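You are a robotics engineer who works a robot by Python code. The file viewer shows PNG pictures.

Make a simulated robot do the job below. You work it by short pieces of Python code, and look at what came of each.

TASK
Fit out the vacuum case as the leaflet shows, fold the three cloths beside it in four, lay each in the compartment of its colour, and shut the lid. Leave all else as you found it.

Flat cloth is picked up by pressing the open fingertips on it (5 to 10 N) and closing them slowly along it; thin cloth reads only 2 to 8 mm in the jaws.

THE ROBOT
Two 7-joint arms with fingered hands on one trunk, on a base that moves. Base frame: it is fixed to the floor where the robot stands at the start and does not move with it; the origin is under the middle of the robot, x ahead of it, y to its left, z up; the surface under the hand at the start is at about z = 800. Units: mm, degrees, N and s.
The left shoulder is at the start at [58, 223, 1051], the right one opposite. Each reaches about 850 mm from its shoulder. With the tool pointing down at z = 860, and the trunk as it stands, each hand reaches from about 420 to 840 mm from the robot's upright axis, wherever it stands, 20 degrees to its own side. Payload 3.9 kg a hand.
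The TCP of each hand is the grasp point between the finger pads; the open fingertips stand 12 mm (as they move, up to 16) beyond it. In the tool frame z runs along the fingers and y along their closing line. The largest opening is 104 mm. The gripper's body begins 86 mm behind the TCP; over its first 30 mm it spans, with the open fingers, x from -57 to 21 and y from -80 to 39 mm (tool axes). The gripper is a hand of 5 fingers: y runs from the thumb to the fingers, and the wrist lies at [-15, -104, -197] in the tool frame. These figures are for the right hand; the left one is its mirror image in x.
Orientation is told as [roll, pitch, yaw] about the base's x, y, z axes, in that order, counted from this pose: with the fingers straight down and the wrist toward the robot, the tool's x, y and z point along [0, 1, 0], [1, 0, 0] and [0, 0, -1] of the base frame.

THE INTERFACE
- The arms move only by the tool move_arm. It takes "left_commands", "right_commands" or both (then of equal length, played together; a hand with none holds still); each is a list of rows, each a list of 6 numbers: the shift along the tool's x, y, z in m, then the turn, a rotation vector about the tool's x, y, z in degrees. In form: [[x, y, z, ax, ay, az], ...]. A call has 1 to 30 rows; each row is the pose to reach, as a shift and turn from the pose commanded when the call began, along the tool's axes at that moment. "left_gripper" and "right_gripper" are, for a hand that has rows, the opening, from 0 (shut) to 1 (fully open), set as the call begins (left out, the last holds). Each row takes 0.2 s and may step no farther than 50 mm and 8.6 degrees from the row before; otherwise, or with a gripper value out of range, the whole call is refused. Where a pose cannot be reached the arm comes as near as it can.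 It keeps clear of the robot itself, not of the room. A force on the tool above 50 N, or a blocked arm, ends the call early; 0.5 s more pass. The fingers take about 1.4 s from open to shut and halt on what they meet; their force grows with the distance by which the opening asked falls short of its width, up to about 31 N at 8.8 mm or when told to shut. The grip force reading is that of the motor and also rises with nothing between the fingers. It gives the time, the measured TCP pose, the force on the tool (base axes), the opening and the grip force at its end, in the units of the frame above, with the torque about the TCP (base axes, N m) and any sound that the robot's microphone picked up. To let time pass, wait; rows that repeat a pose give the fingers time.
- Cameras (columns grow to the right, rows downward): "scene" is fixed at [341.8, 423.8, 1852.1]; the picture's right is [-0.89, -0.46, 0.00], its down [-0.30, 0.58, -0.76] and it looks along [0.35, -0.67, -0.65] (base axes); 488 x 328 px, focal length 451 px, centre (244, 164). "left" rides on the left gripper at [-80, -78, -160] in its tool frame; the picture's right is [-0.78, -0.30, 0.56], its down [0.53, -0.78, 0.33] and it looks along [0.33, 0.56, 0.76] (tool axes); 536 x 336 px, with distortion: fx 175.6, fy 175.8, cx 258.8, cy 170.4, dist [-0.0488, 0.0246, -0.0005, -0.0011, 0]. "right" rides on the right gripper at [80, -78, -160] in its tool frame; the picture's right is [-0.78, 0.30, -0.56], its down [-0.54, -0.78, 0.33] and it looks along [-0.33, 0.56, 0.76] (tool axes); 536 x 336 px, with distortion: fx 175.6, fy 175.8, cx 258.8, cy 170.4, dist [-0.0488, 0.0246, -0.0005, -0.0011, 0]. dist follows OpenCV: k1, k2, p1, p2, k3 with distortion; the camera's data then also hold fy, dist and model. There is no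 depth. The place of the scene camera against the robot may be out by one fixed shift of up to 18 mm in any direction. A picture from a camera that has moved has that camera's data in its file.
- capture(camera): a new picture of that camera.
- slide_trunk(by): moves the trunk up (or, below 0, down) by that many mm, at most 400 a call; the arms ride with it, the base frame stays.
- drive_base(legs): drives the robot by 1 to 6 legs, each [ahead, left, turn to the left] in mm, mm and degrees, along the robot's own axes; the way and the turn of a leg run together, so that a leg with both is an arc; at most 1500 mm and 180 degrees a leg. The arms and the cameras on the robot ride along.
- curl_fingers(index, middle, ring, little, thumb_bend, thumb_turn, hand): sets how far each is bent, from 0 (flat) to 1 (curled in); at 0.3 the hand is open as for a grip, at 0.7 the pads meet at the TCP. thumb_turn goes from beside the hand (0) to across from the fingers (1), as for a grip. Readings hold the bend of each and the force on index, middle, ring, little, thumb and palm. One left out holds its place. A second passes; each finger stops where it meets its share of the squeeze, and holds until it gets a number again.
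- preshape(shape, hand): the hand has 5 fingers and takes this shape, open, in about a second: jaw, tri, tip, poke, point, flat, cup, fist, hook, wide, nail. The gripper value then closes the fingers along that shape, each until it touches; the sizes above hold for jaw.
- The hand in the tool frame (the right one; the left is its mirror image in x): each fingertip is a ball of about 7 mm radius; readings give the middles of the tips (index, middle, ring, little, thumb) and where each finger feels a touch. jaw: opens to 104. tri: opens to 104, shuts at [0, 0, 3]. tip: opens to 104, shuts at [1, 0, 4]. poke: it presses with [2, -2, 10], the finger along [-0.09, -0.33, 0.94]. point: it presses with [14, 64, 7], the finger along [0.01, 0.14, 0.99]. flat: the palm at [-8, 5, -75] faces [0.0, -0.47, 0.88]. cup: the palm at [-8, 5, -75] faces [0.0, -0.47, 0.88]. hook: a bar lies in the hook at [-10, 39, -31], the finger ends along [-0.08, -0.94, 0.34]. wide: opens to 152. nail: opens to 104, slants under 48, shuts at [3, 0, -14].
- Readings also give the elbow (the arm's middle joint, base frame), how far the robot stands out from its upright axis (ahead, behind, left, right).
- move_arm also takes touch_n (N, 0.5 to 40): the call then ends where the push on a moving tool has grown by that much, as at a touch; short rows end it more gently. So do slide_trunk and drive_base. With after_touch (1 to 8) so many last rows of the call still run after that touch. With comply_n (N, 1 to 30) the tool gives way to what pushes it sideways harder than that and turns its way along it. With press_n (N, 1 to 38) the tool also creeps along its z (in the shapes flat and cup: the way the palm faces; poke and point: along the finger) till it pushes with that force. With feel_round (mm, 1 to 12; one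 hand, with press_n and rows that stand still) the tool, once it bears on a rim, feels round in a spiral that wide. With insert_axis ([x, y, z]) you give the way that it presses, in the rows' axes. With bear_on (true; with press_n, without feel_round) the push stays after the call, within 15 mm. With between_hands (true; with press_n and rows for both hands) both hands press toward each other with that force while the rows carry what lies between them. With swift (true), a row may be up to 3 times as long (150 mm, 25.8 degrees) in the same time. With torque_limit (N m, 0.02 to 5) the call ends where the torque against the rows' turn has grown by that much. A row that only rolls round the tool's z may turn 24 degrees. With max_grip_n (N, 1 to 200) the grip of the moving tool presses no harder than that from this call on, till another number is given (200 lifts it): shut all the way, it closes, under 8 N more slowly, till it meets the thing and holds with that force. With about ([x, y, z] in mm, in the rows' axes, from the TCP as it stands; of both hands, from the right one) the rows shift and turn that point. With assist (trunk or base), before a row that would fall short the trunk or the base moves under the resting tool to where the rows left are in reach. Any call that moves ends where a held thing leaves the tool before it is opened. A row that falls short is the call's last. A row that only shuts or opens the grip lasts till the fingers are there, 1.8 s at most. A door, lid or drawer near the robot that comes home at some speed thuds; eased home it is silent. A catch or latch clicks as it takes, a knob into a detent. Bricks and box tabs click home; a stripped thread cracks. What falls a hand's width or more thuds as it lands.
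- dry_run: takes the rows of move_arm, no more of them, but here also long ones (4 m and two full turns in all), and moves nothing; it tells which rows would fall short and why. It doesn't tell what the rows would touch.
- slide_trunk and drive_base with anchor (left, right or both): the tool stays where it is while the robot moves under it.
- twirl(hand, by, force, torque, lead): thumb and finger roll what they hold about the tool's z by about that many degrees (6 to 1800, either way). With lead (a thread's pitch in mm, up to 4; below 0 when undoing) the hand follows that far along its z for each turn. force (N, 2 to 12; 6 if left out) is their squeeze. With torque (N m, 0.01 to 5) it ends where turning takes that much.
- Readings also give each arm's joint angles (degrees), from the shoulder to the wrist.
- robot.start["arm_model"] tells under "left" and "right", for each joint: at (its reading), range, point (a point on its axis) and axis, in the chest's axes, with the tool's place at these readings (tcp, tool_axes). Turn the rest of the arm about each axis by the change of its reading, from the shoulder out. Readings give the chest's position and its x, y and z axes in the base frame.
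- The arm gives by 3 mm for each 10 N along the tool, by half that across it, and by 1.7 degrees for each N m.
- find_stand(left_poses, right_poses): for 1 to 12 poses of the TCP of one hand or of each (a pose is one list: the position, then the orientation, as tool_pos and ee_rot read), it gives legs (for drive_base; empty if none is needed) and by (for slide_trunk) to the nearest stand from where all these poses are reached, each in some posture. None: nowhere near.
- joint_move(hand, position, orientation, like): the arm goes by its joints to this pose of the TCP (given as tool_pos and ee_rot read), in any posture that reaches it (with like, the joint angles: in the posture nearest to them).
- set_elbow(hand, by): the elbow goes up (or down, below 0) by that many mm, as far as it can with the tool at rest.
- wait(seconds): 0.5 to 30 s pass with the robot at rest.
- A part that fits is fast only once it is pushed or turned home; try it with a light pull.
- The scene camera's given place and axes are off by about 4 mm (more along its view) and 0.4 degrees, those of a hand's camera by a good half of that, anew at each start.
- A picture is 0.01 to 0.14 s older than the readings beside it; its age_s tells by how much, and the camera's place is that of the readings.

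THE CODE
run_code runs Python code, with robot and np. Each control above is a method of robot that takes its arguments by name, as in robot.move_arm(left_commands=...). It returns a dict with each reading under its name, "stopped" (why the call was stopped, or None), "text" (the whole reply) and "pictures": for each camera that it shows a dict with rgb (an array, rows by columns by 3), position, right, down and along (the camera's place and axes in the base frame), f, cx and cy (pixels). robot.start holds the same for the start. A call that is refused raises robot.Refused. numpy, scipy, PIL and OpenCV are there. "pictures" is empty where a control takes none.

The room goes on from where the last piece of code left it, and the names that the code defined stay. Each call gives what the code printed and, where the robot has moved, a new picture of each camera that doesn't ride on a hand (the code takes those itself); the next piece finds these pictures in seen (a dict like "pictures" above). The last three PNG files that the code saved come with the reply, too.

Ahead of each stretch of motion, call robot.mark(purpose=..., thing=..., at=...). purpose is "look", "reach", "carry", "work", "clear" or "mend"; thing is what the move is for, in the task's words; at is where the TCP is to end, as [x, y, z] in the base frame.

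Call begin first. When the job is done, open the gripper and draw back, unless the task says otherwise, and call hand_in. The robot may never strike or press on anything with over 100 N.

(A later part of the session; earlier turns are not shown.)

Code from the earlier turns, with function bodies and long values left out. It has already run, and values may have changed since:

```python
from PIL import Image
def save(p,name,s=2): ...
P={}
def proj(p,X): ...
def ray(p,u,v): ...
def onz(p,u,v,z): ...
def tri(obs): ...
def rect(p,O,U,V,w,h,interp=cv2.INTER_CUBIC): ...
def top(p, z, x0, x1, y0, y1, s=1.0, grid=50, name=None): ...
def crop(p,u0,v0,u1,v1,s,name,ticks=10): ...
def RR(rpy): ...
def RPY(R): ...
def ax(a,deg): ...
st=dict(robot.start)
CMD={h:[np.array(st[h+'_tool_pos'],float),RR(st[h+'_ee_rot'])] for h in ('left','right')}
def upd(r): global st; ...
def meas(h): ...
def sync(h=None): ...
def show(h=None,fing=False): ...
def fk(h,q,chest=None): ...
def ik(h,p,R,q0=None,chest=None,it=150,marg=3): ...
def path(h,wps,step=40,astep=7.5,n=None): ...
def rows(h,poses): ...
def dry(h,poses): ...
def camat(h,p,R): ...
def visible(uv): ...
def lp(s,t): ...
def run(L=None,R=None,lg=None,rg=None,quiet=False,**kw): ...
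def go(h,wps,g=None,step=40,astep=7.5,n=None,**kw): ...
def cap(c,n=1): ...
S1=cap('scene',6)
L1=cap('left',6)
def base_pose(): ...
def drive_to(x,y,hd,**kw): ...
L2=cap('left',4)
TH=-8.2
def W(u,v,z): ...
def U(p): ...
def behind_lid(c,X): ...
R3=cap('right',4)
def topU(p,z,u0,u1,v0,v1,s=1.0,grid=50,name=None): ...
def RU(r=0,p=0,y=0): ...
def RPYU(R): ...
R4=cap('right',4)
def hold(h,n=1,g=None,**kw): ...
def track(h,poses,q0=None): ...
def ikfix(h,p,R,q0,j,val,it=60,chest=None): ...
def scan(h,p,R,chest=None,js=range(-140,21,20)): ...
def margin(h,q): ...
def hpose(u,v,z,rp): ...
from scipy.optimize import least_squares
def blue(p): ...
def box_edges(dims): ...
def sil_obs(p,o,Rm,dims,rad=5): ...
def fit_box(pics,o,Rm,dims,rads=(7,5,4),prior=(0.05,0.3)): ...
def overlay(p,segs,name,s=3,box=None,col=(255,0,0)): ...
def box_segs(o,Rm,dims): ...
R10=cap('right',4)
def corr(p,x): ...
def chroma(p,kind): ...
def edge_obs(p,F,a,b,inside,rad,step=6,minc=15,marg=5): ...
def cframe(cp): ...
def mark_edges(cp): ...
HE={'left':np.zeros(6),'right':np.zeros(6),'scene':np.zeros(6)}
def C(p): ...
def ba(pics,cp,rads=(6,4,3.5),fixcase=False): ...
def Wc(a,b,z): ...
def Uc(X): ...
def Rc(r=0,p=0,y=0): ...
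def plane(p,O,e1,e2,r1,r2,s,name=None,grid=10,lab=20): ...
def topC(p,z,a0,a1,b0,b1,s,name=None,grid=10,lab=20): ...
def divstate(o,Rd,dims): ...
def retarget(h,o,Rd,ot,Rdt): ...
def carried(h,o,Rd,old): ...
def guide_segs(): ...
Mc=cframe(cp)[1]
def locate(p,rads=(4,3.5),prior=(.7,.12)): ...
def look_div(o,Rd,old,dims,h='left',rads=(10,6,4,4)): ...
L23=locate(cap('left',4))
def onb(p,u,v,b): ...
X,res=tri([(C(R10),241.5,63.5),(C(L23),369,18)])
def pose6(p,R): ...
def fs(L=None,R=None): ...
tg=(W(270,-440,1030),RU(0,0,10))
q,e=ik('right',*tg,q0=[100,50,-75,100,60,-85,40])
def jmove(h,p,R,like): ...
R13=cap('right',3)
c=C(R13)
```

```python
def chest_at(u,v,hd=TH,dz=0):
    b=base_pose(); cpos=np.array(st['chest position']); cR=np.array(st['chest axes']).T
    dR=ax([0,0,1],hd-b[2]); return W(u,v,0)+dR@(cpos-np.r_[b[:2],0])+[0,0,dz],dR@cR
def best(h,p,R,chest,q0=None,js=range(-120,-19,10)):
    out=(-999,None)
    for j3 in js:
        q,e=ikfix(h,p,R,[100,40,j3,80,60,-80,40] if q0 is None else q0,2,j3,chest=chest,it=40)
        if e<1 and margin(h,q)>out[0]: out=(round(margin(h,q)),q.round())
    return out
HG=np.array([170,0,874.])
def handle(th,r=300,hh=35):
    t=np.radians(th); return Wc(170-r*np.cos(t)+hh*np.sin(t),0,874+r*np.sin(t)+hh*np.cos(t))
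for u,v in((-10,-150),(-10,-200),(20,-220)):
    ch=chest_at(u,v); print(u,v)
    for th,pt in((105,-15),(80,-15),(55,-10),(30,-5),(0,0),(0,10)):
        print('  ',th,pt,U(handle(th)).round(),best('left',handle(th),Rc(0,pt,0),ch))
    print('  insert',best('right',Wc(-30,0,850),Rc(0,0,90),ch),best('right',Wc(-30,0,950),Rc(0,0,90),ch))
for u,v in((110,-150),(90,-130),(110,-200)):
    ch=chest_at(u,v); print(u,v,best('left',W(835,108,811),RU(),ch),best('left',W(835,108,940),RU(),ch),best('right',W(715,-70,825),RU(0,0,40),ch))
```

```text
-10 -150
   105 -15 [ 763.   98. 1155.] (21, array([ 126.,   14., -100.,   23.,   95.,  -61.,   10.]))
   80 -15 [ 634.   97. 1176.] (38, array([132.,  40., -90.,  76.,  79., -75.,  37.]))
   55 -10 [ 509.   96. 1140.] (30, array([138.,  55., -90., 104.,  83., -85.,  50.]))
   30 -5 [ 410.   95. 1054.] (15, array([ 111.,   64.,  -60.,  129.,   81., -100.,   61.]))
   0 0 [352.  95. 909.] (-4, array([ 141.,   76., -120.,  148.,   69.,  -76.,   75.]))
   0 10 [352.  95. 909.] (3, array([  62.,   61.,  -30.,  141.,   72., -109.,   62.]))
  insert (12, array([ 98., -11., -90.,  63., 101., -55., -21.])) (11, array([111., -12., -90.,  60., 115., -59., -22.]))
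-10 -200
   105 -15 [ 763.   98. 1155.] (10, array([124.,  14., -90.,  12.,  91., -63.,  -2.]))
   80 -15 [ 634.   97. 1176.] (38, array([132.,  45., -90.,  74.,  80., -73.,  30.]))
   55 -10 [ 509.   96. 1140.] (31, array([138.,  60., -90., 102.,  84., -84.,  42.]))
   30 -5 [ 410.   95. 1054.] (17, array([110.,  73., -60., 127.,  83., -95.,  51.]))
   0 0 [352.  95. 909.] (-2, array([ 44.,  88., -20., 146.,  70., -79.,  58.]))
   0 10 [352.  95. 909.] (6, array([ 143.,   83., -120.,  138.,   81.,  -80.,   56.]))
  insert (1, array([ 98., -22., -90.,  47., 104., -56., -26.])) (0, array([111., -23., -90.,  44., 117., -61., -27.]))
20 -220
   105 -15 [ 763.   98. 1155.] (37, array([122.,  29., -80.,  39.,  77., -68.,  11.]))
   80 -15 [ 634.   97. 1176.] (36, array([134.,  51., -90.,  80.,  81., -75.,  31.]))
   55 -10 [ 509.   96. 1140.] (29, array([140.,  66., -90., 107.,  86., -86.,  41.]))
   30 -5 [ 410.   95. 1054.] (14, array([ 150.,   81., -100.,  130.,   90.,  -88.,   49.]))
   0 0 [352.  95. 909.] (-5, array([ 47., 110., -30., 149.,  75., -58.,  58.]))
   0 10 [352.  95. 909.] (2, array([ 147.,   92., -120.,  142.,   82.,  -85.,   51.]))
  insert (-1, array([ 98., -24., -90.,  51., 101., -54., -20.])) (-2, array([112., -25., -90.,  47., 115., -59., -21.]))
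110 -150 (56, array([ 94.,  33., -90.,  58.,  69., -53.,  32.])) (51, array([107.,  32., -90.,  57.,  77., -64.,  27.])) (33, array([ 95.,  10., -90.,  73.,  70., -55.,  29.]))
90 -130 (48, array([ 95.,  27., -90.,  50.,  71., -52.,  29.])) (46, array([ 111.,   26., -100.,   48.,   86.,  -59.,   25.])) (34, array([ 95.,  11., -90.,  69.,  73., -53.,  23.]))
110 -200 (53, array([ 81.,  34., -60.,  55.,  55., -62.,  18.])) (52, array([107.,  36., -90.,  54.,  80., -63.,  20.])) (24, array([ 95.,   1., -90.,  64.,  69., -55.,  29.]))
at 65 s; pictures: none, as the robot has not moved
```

```python
for u,v,dz in((45,-150,0),(45,-180,0),(45,-150,80),(-40,-130,0),(-60,-127,0)):
    ch=chest_at(u,v,dz=dz); print(u,v,dz)
    for th,pt in((105,-15),(105,-30),(30,10),(0,5),(0,20),(0,30)):
        print('  ',th,pt,best('left',handle(th),Rc(0,pt,0),ch,js=range(-140,-19,10)))
    print('  fetch',best('left',W(835,108,811),RU(),ch),'insert',best('right',Wc(-30,0,850),Rc(0,0,90),ch))
```

```text
45 -150 0
   105 -15 (44, array([126.,  31., -90.,  55.,  79., -68.,  28.]))
   105 -30 (52, array([118.,  40., -80.,  75.,  58., -61.,  41.]))
   30 10 (18, array([ 149.,   65., -100.,  126.,  104.,  -93.,   60.]))
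   0 5 (-11, array([  55.,   68.,  -20.,  155.,   76., -107.,   69.]))
   0 20 (1, array([ 163.,   68., -140.,  143.,   95.,  -74.,   68.]))
   0 30 (8, array([ 151.,   66., -130.,  136.,  103.,  -80.,   63.]))
  fetch (-999, None) insert (15, array([ 98.,  -8., -90.,  77.,  93., -53.,  -7.]))
45 -180 0
   105 -15 (44, array([122.,  33., -80.,  54.,  73., -71.,  23.]))
   105 -30 (52, array([118.,  43., -80.,  74.,  60., -59.,  37.]))
   30 10 (19, array([ 149.,   70., -100.,  125.,  103.,  -95.,   55.]))
   0 5 (-9, array([ 49.,  90., -20., 153.,  79., -84.,  64.]))
   0 20 (2, array([ 164.,   78., -140.,  142.,   94.,  -81.,   60.]))
   0 30 (9, array([  79.,   73.,  -50.,  135.,   95., -105.,   60.]))
  fetch (-999, None) insert (9, array([ 98., -14., -90.,  70.,  94., -53.,  -9.]))
45 -150 80
   105 -15 (51, array([119.,  37., -90.,  68.,  71., -63.,  36.]))
   105 -30 (58, array([109.,  44., -80.,  84.,  49., -57.,  49.]))
   30 10 (9, array([ 154.,   68., -120.,  135.,   95.,  -80.,   65.]))
   0 5 (-12, array([ 139.,   79., -140.,  156.,   51.,  -73.,   83.]))
   0 20 (-2, array([  37.,   58.,  -20.,  146.,   65., -112.,   60.]))
   0 30 (6, array([ 143.,   64., -140.,  138.,   88.,  -68.,   68.]))
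  fetch (-999, None) insert (15, array([ 86.,  -8., -90.,  74.,  82., -52.,  -9.]))
-40 -130 0
   105 -15 (-999, None)
   105 -30 (41, array([107.,  18., -50.,  43.,  41., -60.,  19.]))
   30 10 (26, array([ 140.,   55., -100.,  111.,   98.,  -89.,   56.]))
   0 5 (5, array([ 156.,   59., -140.,  139.,   77.,  -62.,   79.]))
   0 20 (17, array([ 147.,   56., -130.,  127.,   95.,  -69.,   65.]))
   0 30 (25, array([ 136.,   55., -120.,  119.,  102.,  -78.,   59.]))
  fetch (-999, None) insert (14, array([ 98.,  -9., -90.,  58., 105., -56., -28.]))
-60 -127 0
   105 -15 (-999, None)
   105 -30 (28, array([ 125.,   15., -110.,   30.,   93.,  -40.,   21.]))
   30 10 (27, array([ 138.,   53., -100.,  107.,   97.,  -88.,   54.]))
   0 5 (9, array([ 146.,   60., -130.,  135.,   76.,  -66.,   76.]))
   0 20 (21, array([ 137.,   57., -120.,  123.,   93.,  -74.,   63.]))
   0 30 (29, array([ 127.,   55., -110.,  115.,  100.,  -83.,   58.]))
  fetch (-999, None) insert (12, array([ 98., -11., -90.,  52., 108., -57., -33.]))
at 65 s; pictures: none, as the robot has not moved
```

```python
tg=(Wc(235,0,1265),Rc(0,-20,0))
robot.mark(purpose='reach',thing='lid handle',at=list(tg[0]))
b=W(-25,-135,0); drive_to(b[0],b[1],TH)
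go('left',[(Wc(160,-4,1240),Rc(0,-18,0)),tg],g=0.35)
L24=cap('left',4); save(L24,'a.png',3)
```

```text
left [633.2, 12.3, 1149.8] [-0.2, -14.3, -8.1] F [0.0, -0.5, 1.3] T [0.0, -0.01, 0.01] open 36.4 grip 0.0 q [116.9, 38.9, -68.6, 78.4, 65.1, -83.7, 36.1]
right [323.6, -501.5, 1030.4] [0.1, 0.1, 1.7] F [-0.3, 0.4, 0.0] T [0.0, 0.0, 0.0] open 78.3 grip 0.1 q [104.2, 77.5, -57.9, 123.3, 89.4, -90.3, 35.9]
  t 66.6 stopped None base [-47.4, -130.3, -8.2] chest [-26.0, -133.8, 1060.2]
left [723.3, -5.9, 1262.7] [0.0, -19.8, -8.0] F [-1.2, 0.8, 0.4] T [0.01, 0.01, 0.02] open 36.4 grip 0.1 q [131.9, 6.6, -64.3, 10.0, 63.4, -70.1, 2.8]
  t 68.6 stopped None base [-47.5, -130.3, -8.2] chest [-24.9, -134.4, 1060.8]
  >> left joints allow a turn about the tool's z of: [0.0, -20.0]
at 69 s; pictures: scene, a.png
```

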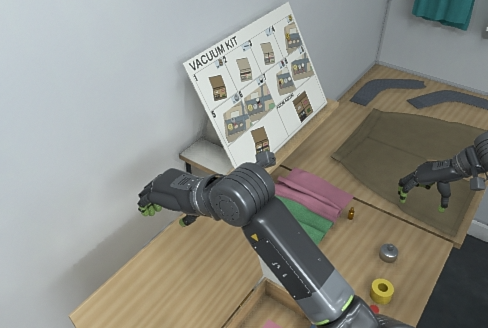

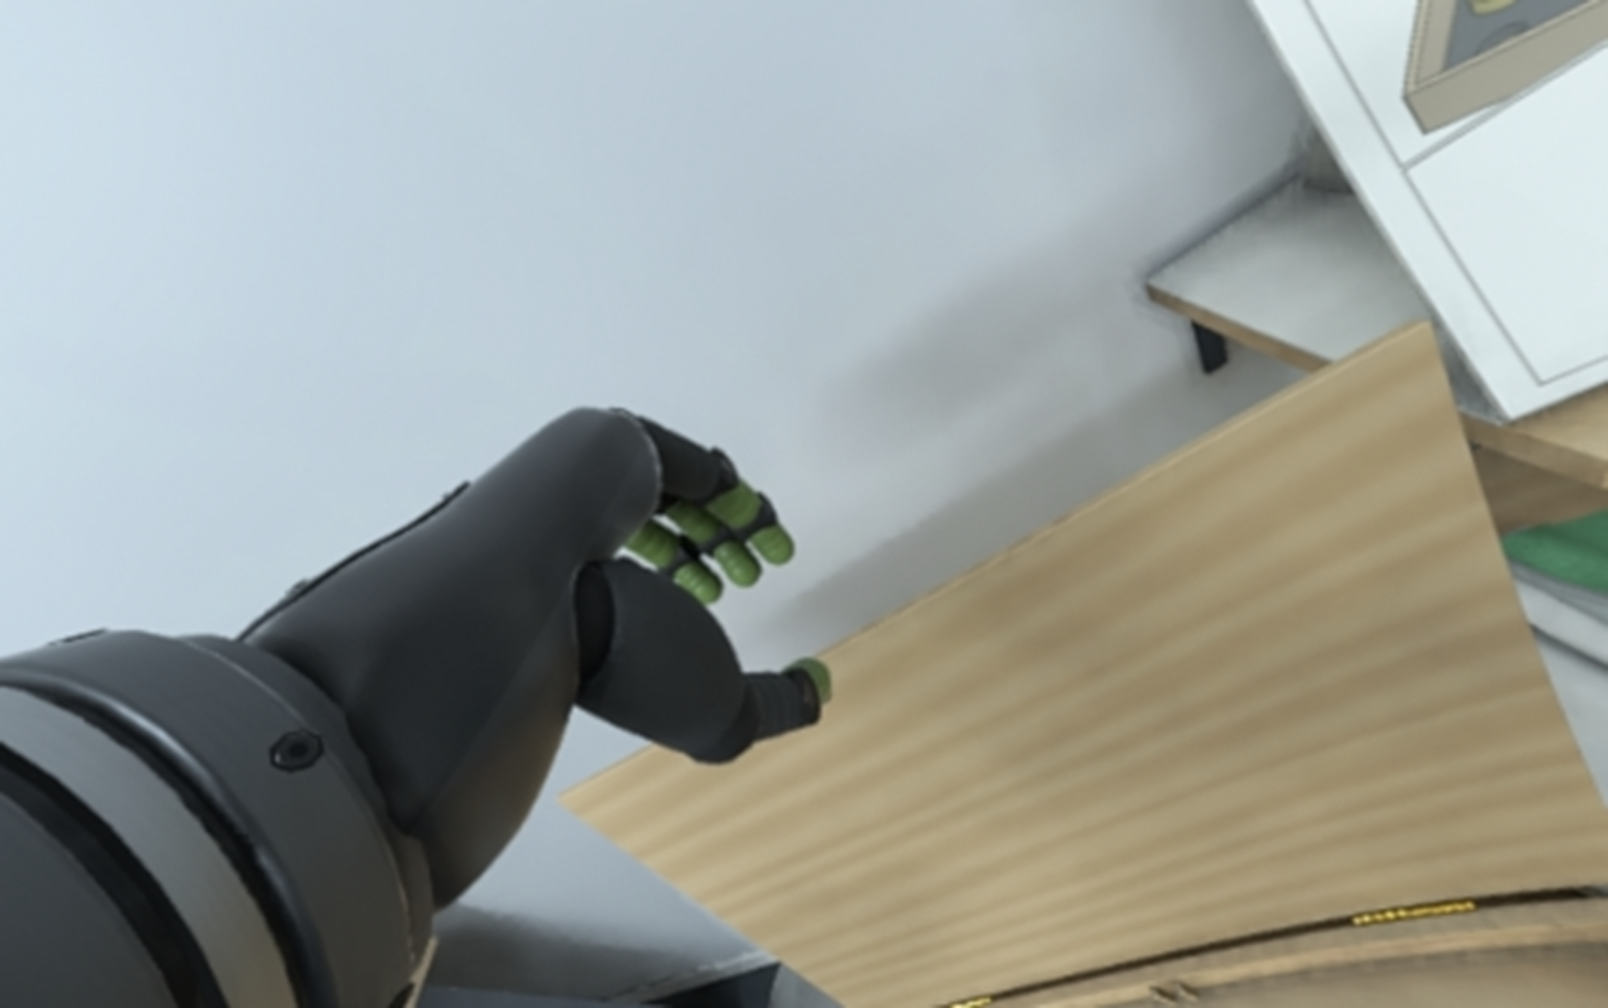

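```python
JS=range(-140,-19,20)
for dz in(0,100,190):
  for u,v in((90,-150),(90,-230),(120,-230),(120,-280),(60,-200)):
    ch=chest_at(u,v,dz=dz); o=[]
    for th,pt in((105,10),(105,25),(60,0),(25,10),(0,10),(0,25)):
        o.append(best('left',handle(th,303,40),Rc(0,pt,0),ch,js=JS)[0])
    print(dz,u,v,o,'fetch',best('left',W(835,108,811),RU(),ch,js=JS)[0])
```

```text
0 90 -150 [-999, -999, 16, 6, -16, -5] fetch 49
0 90 -230 [-999, -999, 16, 11, -9, 0] fetch 43
0 120 -230 [27, -999, 13, 7, -12, -4] fetch 57
0 120 -280 [9, -999, 13, 12, -5, 2] fetch 51
0 60 -200 [-999, -999, 19, 13, -7, 3] fetch 26
100 90 -150 [34, -999, 23, -6, -18, -8] fetch 41
100 90 -230 [34, -999, 27, 0, -11, -2] fetch 33
100 120 -230 [33, 7, 22, -5, -15, -7] fetch 49
100 120 -280 [33, -999, 23, 2, -7, -1] fetch 43
100 60 -200 [22, -999, 30, 2, -9, 0] fetch -999
190 90 -150 [42, 23, 14, -10, -10, -3] fetch 14
190 90 -230 [43, -999, 18, -4, -4, 3] fetch -999
190 120 -230 [42, 27, 13, -9, -8, -2] fetch 32
190 120 -280 [42, 27, 18, -2, -1, 4] fetch 20
190 60 -200 [41, -999, 22, -2, -3, 5] fetch -999
at 69 s; pictures: none, as the robot has not moved
```

```python
def lidpose(th,r=255,depth=15):
    t=np.radians(th); n=Mc@np.array([np.sin(t),0,np.cos(t)]); rad=Mc@np.array([-np.cos(t),0,np.sin(t)])
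    p=Wc(170,223-depth,874)+rad*r+n*4
    z=-Mc[:,1]; return p,np.array([np.cross(n,z),n,z]).T
for u,v in((90,80),(100,50),(80,100),(110,40)):
    ch=chest_at(u,v); print(u,v)
    for th in(105,80,50,25):
        m,q=best('left',*lidpose(th),ch,js=range(-100,1,20)); print('  ',th,m,q,U(fk('left',q,ch)[2][3]).round() if q is not None else '')
    m,q=best('right',W(835,100,811),RU(0,0,2),ch); print('  fetch',m,q,U(fk('right',q,ch)[2][3]).round() if q is not None else '')
    print('  gauge',best('right',W(715,-70,825),RU(0,0,40),ch),best('right',W(520,-200,825),RU(0,0,40),ch))
i=[overlay(p,[],None,s=3,box=(110,200,290,336)) for p in(L1,L2,L23)]
Image.fromarray(np.hstack(i)).save('a.png')
```

```text
90 80
   105 52 [ 70.  43. -20.  79. 103. -63.  64.] [372. 520. 953.]
   80 38 [ 44.  49.   0. 106. 110. -50.  48.] [289. 549. 891.]
   50 22 [  97.   93. -100.  122. -138.  -45.  -79.] [ 152.  630. 1052.]
   25 23 [  74.   90. -100.  119. -141.  -73. -116.] [ 166.  629. 1044.]
  fetch 13 [  97.  -10. -100.   23.   75.  -53.   40.] [ 469.  -68. 1039.]
  gauge (59, array([ 89.,  40., -80.,  84.,  80., -56.,   4.])) (20, array([ 121.,   81., -120.,  124.,   86.,  -44.,    3.]))
100 50
   105 50 [ 69.  47. -20.  78. 108. -65.  61.] [366. 507. 957.]
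   80 40 [ 40.  57.   0. 104. 123. -47.  40.] [268. 547. 913.]
   50 24 [  28.  102.  -40.  120. -130.  -58.  -84.] [ 156.  595. 1113.]
   25 27 [ -17.  103.  -20.  117. -134.  -88. -124.] [ 206.  592. 1107.]
  fetch 9 [ 95. -14. -90.  20.  64. -56.  40.] [ 472.  -75. 1032.]
  gauge (58, array([ 89.,  38., -80.,  86.,  76., -56.,   9.])) (15, array([ 33.,  66., -20., 129.,  73., -71.,   5.]))
80 100
   105 52 [ 71.  40. -20.  79. 100. -63.  65.] [373. 527. 951.]
   80 38 [ 46.  43.   0. 106. 103. -52.  52.] [299. 546. 876.]
   50 21 [  97.   90. -100.  123. -134.  -42.  -84.] [ 159.  649. 1051.]
   25 24 [  74.   87. -100.  120. -140.  -70. -119.] [ 171.  648. 1037.]
  fetch 13 [ 93. -10. -80.  19.  58. -56.  33.] [ 458.  -48. 1024.]
  gauge (60, array([ 89.,  41., -80.,  81.,  83., -55.,  -1.])) (23, array([ 32.,  73., -20., 121.,  81., -64.,  -5.]))
110 40
   105 51 [ 68.  50. -20.  79. 111. -64.  60.] [364. 509. 960.]
   80 34 [ 37.  63.   0. 105. 130. -44.  36.] [257. 554. 933.]
   50 24 [  74.  100.  -80.  120. -139.  -53.  -76.] [ 137.  588. 1075.]
   25 26 [   6.   99.  -40.  116. -138.  -86. -119.] [ 187.  587. 1093.]
  fetch 10 [ 92. -13. -80.  26.  52. -60.  43.] [ 483.  -91. 1019.]
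  gauge (55, array([ 95.,  38., -90.,  89.,  78., -51.,  14.])) (13, array([ 120.,   78., -120.,  131.,   76.,  -44.,   17.]))
at 69 s; pictures: a.png
```

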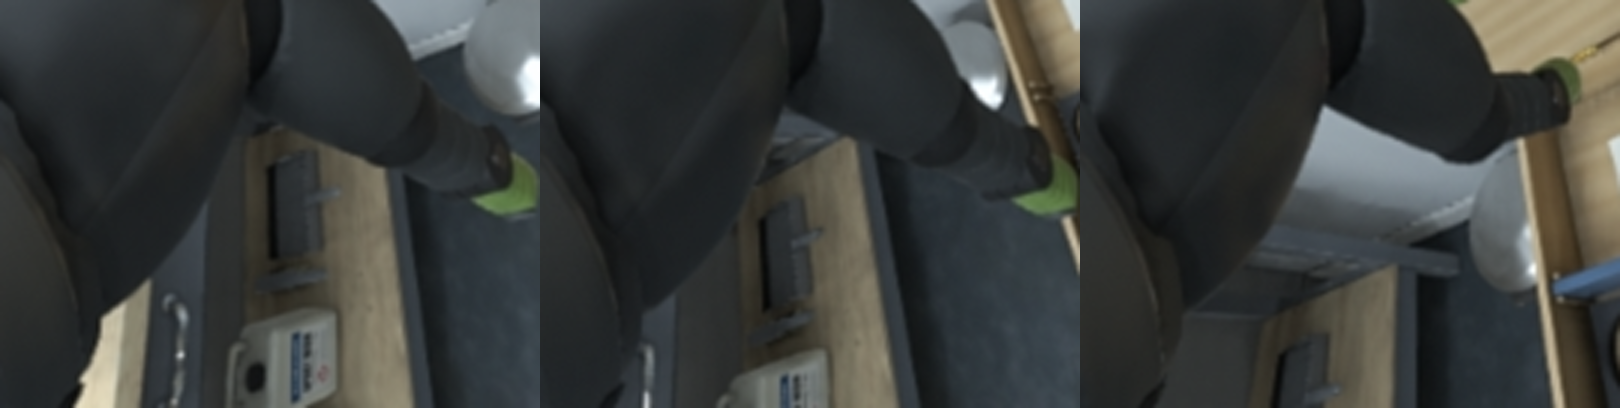

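```python
def shifted(poses,u,v):
    b=base_pose(); d=W(u,v,0)-np.r_[b[:2],0]; return [(p-d,R) for p,R in poses]
def lidpose(th,r=255,depth=15,al=0,sk=0):
    t=np.radians(th); n=Mc@np.array([np.sin(t),0,np.cos(t)]); rad=Mc@np.array([-np.cos(t),0,np.sin(t)])
    p=Wc(170,223-depth,874)+rad*r+n*4
    z=-Mc[:,1]; R=np.array([np.cross(n,z),n,z]).T
    return p,ax(Mc[:,1],sk)@ax(n,al)@R
for al in(-30,0,30):
  for r in(200,290):
    p,R=lidpose(105,r,al=al); ps=[(Wc(120,100,1230),Rc(0,-15,-20)),(p-R[:,2]*80,R)]+[lidpose(th,r,al=al) for th in range(105,19,-10)]
    print(al,r,U(R[:,2]).round(2),dry('left',shifted(ps,90,85)).split('\n')[0][:200])
```

```text
-30 200 [ 0.14 -0.87  0.48] every row is in reach
-30 290 [ 0.14 -0.87  0.48] every row is in reach
0 200 [ 0.01 -1.    0.  ] every row is in reach
0 290 [ 0.01 -1.    0.  ] every row is in reach
30 200 [-0.12 -0.87 -0.48] every row is in reach
30 290 [-0.12 -0.87 -0.48] left hand would fall short: row 10, 11 (row 10: joint 4 at its end (1 is at the shoulder); short by 41.0 mm and 8.0 degrees; another posture of the arm reaches the last pose; with assist the robot loo
at 69 s; pictures: scene
```

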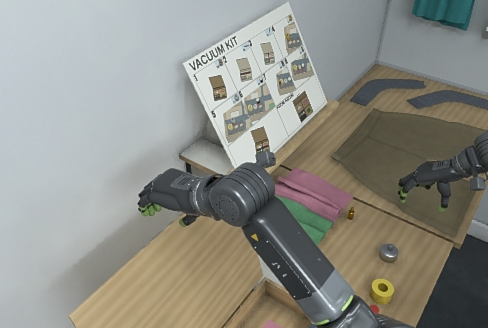

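```python
LR=260
p,R=lidpose(105,LR); pre=(p-R[:,2]*65,R)
robot.mark(purpose='reach',thing='lid',at=list(pre[0]))
b=W(90,85,0); drive_to(b[0],b[1],TH)
wps=[(W(760,385,1225),Rc(-25,-10,-5)),pre]
print(RPYU(R)); print(dry('left',path('left',wps)).split('\n')[0])
go('left',wps,g=0.42)
L25=cap('left',4); save(L25,'a.png',2); R14=cap('right',4); save(R14,'b.png',2)
```

```text
left [872.6, 192.9, 1263.0] [0.1, -19.9, -7.9] F [-0.4, 0.5, -0.6] T [-0.01, 0.0, -0.04] open 36.4 grip 0.0 q [131.8, 6.5, -64.6, 9.9, 63.5, -69.8, 2.8]
right [473.7, -299.3, 1029.9] [0.0, 0.3, 1.7] F [-0.3, 0.8, 0.0] T [-0.02, 0.01, 0.0] open 78.3 grip 0.1 q [104.1, 77.4, -58.1, 123.3, 89.3, -90.2, 36.0]
  t 70.9 stopped None base [101.3, 66.7, -8.4] chest [122.5, 66.9, 1061.2]
[-90.          15.           0.40069561]
every row is in reach
left [766.7, 265.6, 1123.5] [-90.2, 14.9, -8.0] F [-0.3, 0.7, -0.2] T [0.0, 0.01, 0.01] open 43.0 grip 0.1 q [75.0, 50.5, -27.0, 69.8, 116.3, -65.5, 54.0]
  t 74.2 stopped None base [101.3, 66.7, -8.4] chest [121.9, 66.2, 1062.1]
  >> left joints allow a turn about the tool's z of: [90.0, -70.0]
at 74 s; pictures: scene, a.png, b.png
```

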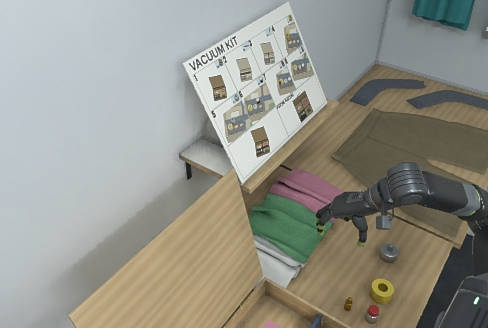

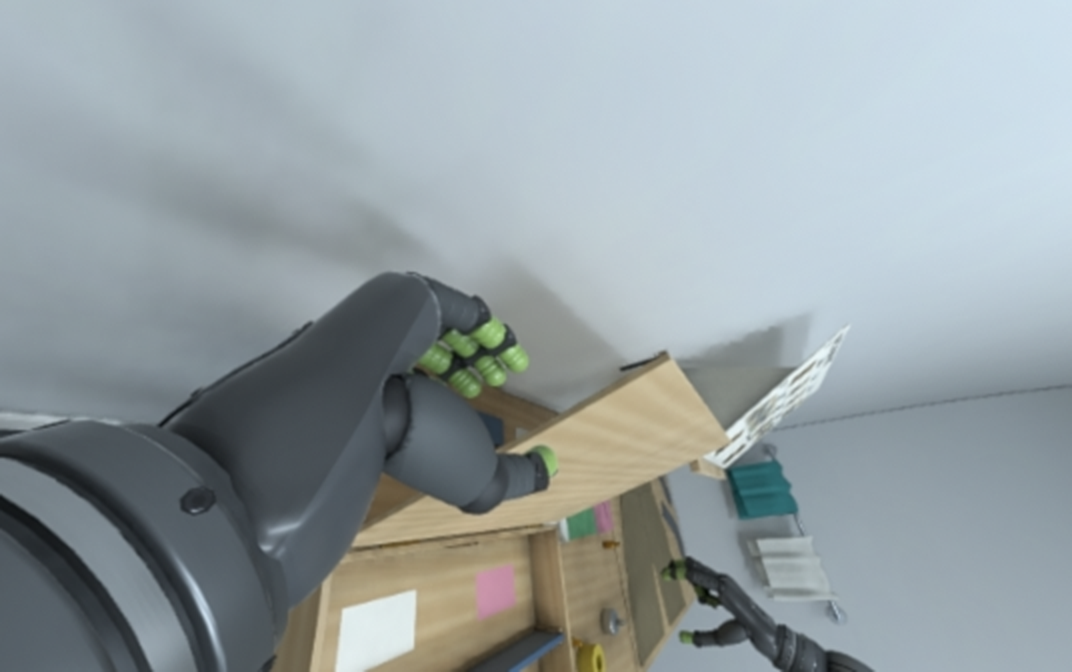

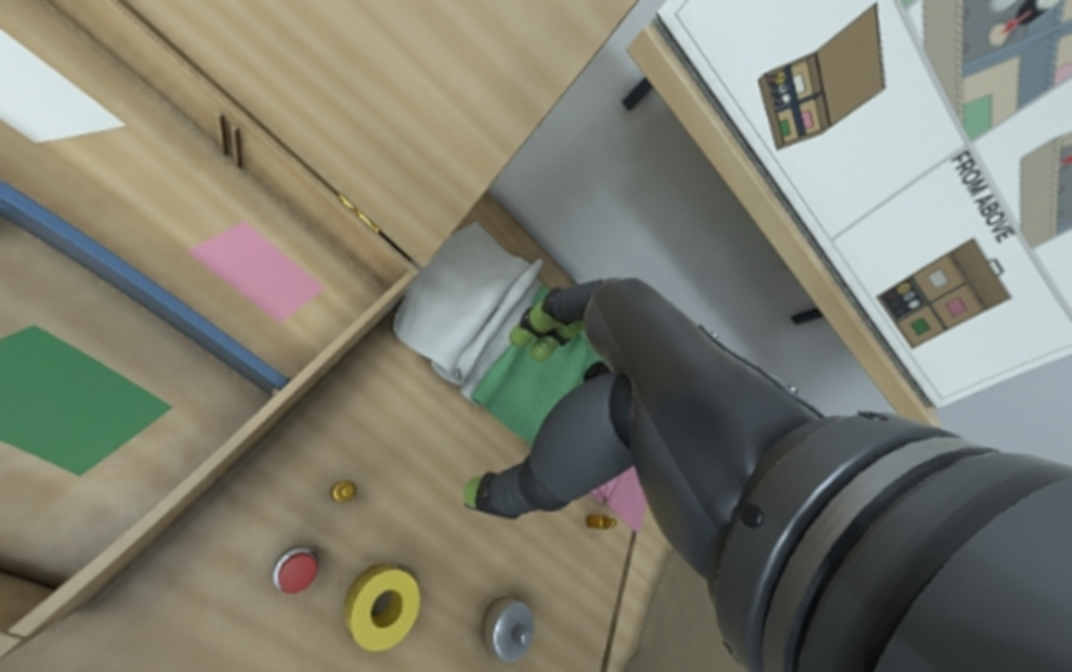

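```python
locate(L25,rads=(6,4),prior=(1.5,.25)); locate(R14,rads=(6,4),prior=(1.5,.25))
def lid_segs(th,t0=0,t1=8,Ln=336,r0=2):
    t=np.radians(th); n=np.array([np.sin(t),0,np.cos(t)]); rad=np.array([-np.cos(t),0,np.sin(t)])
    S=[]
    for tt in(t0,t1):
        K=[np.array([170,b,874])+rad*r+n*tt for b,r in((223,r0),(223,Ln),(-223,Ln),(-223,r0))]
        S+=[(Wc(*K[i]),Wc(*K[(i+1)%4])) for i in range(4)]
    return S
overlay(C(L25),lid_segs(105)+guide_segs(),'a.png',s=5,box=(150,140,440,336)); overlay(C(R14),lid_segs(105)+guide_segs(),'b.png',s=3,box=(0,0,380,336))
```

```text
locate left 87 [ 0.19  2.53  0.73  0.37 -0.25 -0.37]
locate right 106 [ 0.79 -0.71 -0.1   0.04 -0.07 -0.08]
at 74 s; pictures: a.png, b.png
```

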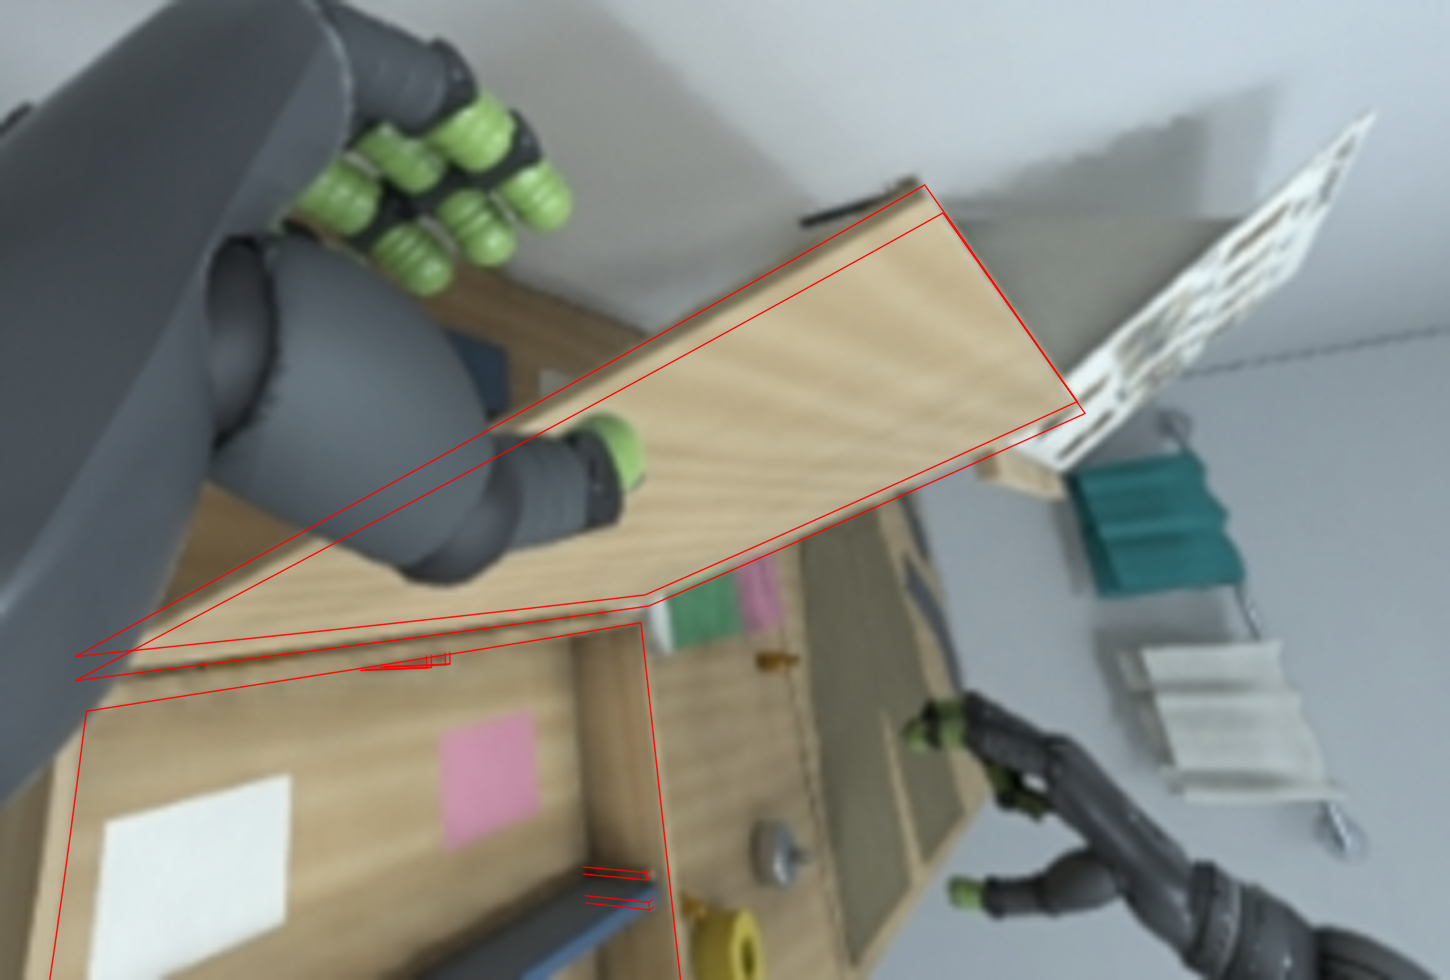

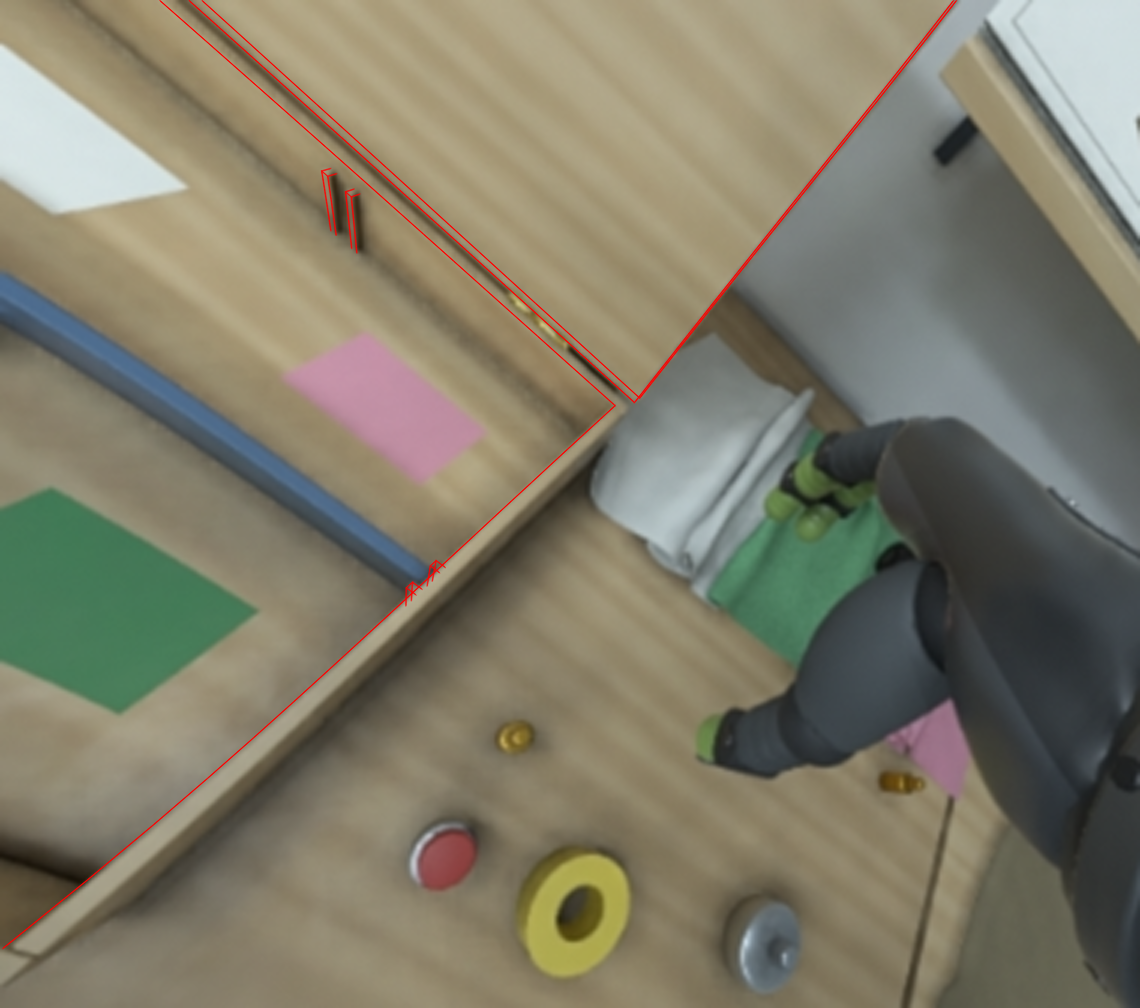

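```python
robot.mark(purpose='reach',thing='lid',at=list(lidpose(105,LR)[0]))
go('left',[lidpose(105,LR)],step=20)
hold('left',1,g=0.0,max_grip_n=24); show('left',True)
robot.mark(purpose='work',thing='lid',at=list(lidpose(25,LR)[0]))
run(L=[lidpose(th,LR) for th in (103.5,101,97,92,86,80,75,72)])
show('left',True)
```

```text
left [757.8, 200.3, 1122.7] [-89.9, 14.9, -7.9] F [0.3, 0.1, 0.5] T [0.02, 0.0, 0.02] open 43.0 grip 0.1 q [73.9, 48.1, -29.8, 79.3, 110.6, -57.8, 62.7]
  t 75.7 stopped None base [101.3, 66.7, -8.4] chest [121.8, 66.0, 1062.1]
  >> left joints allow a turn about the tool's z of: [110.0, -80.0]
left [757.7, 200.2, 1122.5] [-89.8, 14.9, -7.9] F [0.0, -0.9, -2.8] T [-0.04, -0.18, -0.03] open 4.8 grip 24.5 q [73.8, 48.2, -29.6, 79.5, 110.6, -57.8, 62.5]
  t 79.2 stopped None base [101.3, 66.7, -8.4] chest [121.9, 66.1, 1062.0]
  >> left joints allow a turn about the tool's z of: [110.0, -80.0]
left [757.7, 200.2, 1122.5] [-89.8, 14.9, -7.9] F [0.0, -0.9, -2.8] T [-0.04, -0.18, -0.03] open 4.8 grip 24.5 q [73.8, 48.2, -29.6, 79.5, 110.6, -57.8, 62.5]
   tips [[-7.2, 8.0, 2.1], [11.0, 8.8, 3.1], [27.8, 8.7, 1.0], [42.1, 9.4, -11.4], [-1.2, -7.0, 1.7]] ff [11.0, 4.2, 3.8, 2.4, 20.1, 0.0] bend [0.7, 0.69, 0.68, 0.7, 0.69, 1.0]
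  t 79.2 stopped None base [101.3, 66.7, -8.4] chest [121.9, 66.1, 1062.0]
left [611.2, 223.2, 1121.8] [-89.9, -18.0, -7.8] F [0.8, 0.2, -9.6] T [0.0, -0.11, -0.04] open 4.7 grip 24.2 q [33.8, 55.5, 2.8, 112.9, 122.4, -39.7, 34.5]
  t 81.3 stopped None base [101.4, 66.7, -8.4] chest [123.6, 66.2, 1061.0]
  >> left joints allow a turn about the tool's z of: [140.0, -170.0]
left [611.2, 223.2, 1121.8] [-89.9, -18.0, -7.8] F [0.8, 0.2, -9.6] T [0.0, -0.11, -0.04] open 4.7 grip 24.2 q [33.8, 55.5, 2.8, 112.9, 122.4, -39.7, 34.5]
   tips [[-7.2, 8.0, 2.1], [11.0, 8.8, 3.1], [27.8, 8.7, 1.0], [41.2, 9.0, -12.5], [0.8, -7.8, 1.4]] ff [10.9, 4.2, 3.6, 1.9, 21.3, 0.0] bend [0.7, 0.7, 0.69, 0.7, 0.69, 1.0]
  t 81.3 stopped None base [101.4, 66.7, -8.4] chest [123.6, 66.2, 1061.0]
at 81 s; pictures: scene
```

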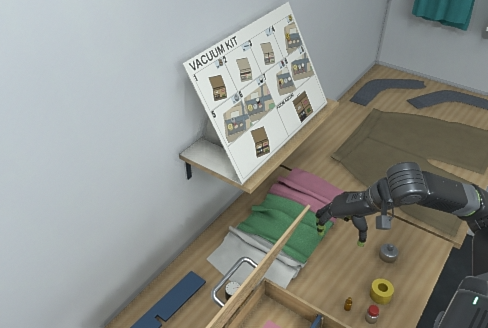

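```python
def lidarc(h,ths,th0,hg=(172,874),dr=0):
    p0,R0_=CMD[h]; piv=Wc(hg[0],0,hg[1]); out=[]
    for i,th in enumerate(ths):
        dR=ax(Mc[:,1],th-th0); t=np.radians(th); rad=Mc@np.array([-np.cos(t),0,np.sin(t)])
        out.append((piv+dR@(p0-piv)+rad*dr*min(1,(i+1)/2),dR@R0_))
    return out
def lidforce(th,h='left'):
    t=np.radians(th); F=Mc.T@np.array(st[h+'_contact_force']); print('th',th,'radial',(F@[-np.cos(t),0,np.sin(t)]).round(1),'normal',(F@[np.sin(t),0,np.cos(t)]).round(1),'side',F[1].round(1))
ps=lidarc('left',[69,64,58,52,47,45],72,dr=-2); print(dry('left',ps+lidarc('left',[40,35,30,25],72,dr=-2)).split('\n')[0])
run(L=ps); lidforce(45)
```

```text
every row is in reach
left [507.0, 236.6, 1058.5] [-90.0, -45.4, -7.6] F [-2.0, 1.7, -0.8] T [-0.02, -0.21, -0.02] open 4.2 grip 24.4 q [11.0, 30.2, 26.2, 123.8, 130.1, -54.8, -2.2]
  t 82.9 stopped None base [101.3, 66.8, -8.4] chest [119.6, 68.0, 1062.4]
  >> left joints allow a turn about the tool's z of: [170.0, -180.0]
th 45 radial 1.0 normal -2.1 side 1.4
at 83 s; pictures: scene
```

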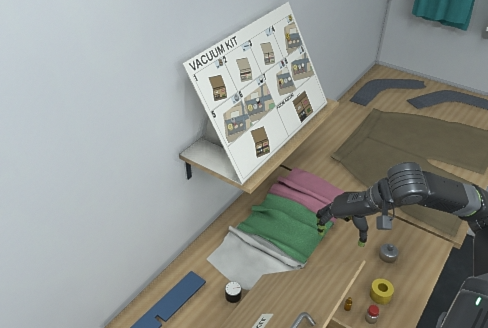

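```python
print(U(st['left_elbow']).round())
run(L=lidarc('left',[42,37,32,27,25],45,hg=(171,874))); lidforce(25); print(U(st['left_elbow']).round())
S2=cap('scene',4); R15=cap('right',4)
crop(S2,90,220,330,328,5,'a.png'); save(R15,'b.png',2)
```

```text
[178. 479. 775.]
left [456.4, 243.1, 985.4] [-90.2, -65.4, -7.6] F [-0.7, 1.1, -2.5] T [-0.01, -0.14, 0.01] open 3.9 grip 23.6 q [5.0, 13.7, 31.8, 119.7, 137.5, -76.6, -30.0]
  t 84.5 stopped None base [101.3, 66.7, -8.4] chest [119.7, 67.7, 1062.3]
  >> left joints allow a turn about the tool's z of: [150.0, -210.0]
th 25 radial -0.3 normal -2.6 side 1.0
[143. 396. 740.]
at 84 s; pictures: scene, a.png, b.png
```

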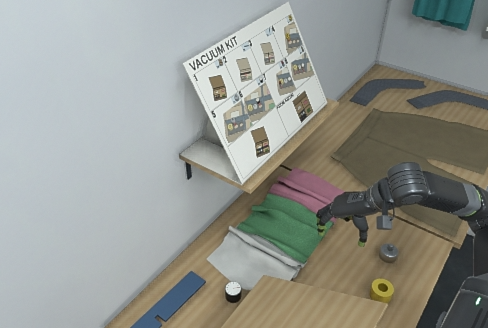

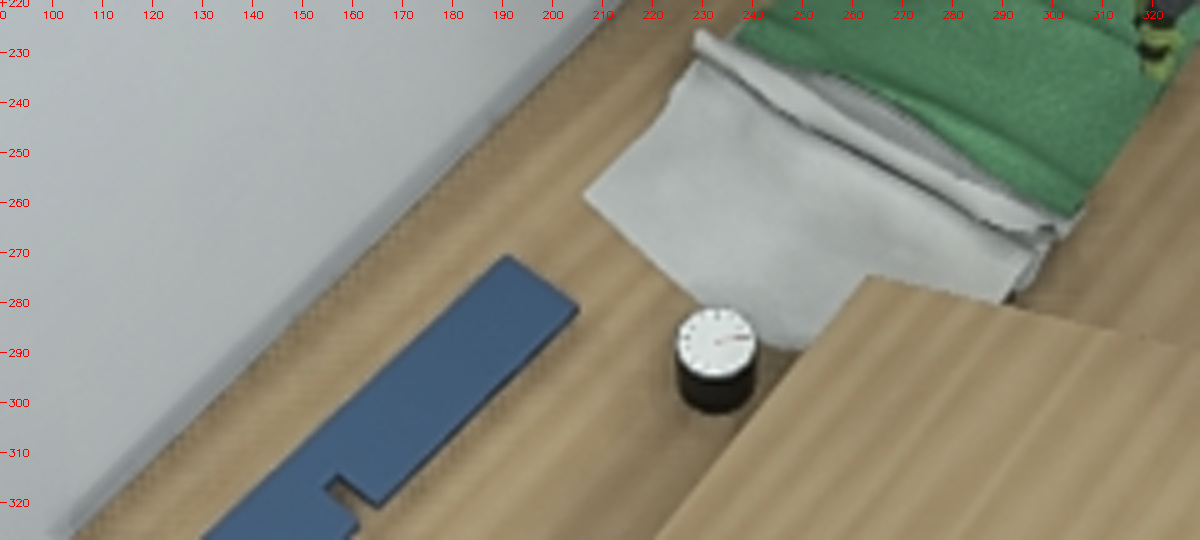

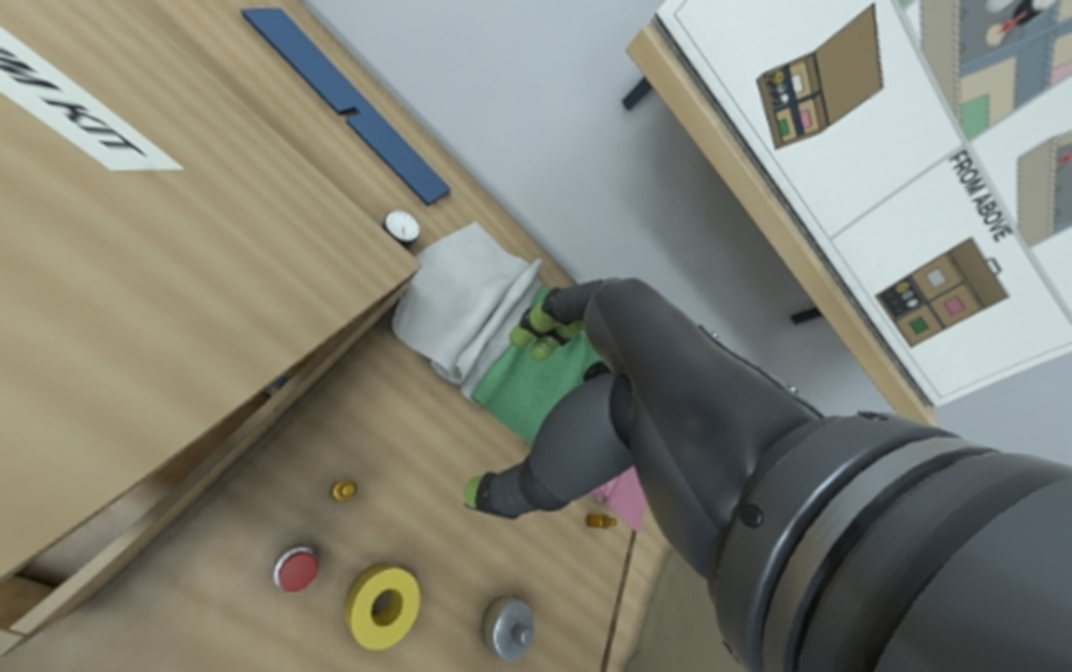

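```python
R15['dx']=R14['dx'].copy(); R15.update({k:R14[k] for k in('position','right','down','along')})
crop(R15,110,0,240,130,9,'a.png')
S2['cam']='scene'; S1['cam']='scene'
cor=[(Wc(82.3+30,-109.75-50,808),(269.0,319.0)),(Wc(160,-215,872),(265.7,279.5)),
     (onz(C(R4),936/3-.33,729/3-.33,808),(369.2,208.3)),(onz(C(R4),922/3-.33,821/3-.33,808),(385.7,215.3)),
     (onz(C(R15),224.6,95.3,808),(191,270.3)),(onz(C(R15),214,101.5,808),(205.5,281)),
     (Wc(170-336*np.cos(np.radians(105)),223,874+336*np.sin(np.radians(105))),(70,315))]
for X,uv in cor: print(U(X).round(1),(proj(S2,X)-uv).round(1))
s=least_squares(lambda x: np.r_[np.concatenate([(proj(corr(S2,x),X)-uv)/.7 for X,uv in cor]),x/[12,12,12,.5,.5,.5]],np.zeros(6)); print(s.x.round(2),s.fun.round(1)); HE['scene']=s.x
X,res=tri([(C(R15),200.4,113),(C(R3),91,209),(C(S2),232.8,288)]); print('gauge top',U(X).round(1),res)
topU(C(R15),808,660,930,-130,330,2.8,name='b.png',grid=20)
```

```text
[595.3 -63.3 808. ] [-6.1 -2.6]
[ 643.4 -118.2  872. ] [-5.9 -2.1]
[ 547.7 -577.5  808. ] [-5.4 -2.9]
[ 493.  -576.3  808. ] [-5.9 -2.5]
[846.  -62.1 808. ] [-3.2 -0.8]
[796.  -58.2 808. ] [-4.7 -1.8]
[ 737.3  320.4 1198.6] [-7.3  1.4]
[-17.16   9.21   6.85   0.54   0.03  -0.49] [-0.9 -0.6 -0.3 -0.4  0.1 -0.4 -0.4  0.5  2.   0.7  0.1 -0.4 -0.4  0.5 -1.4  0.8  0.6  1.1  0.1 -1. ]
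gauge top [711.  -68.6 833.1] [0.9 0.6 0.9]
at 84 s; pictures: a.png, b.png
```

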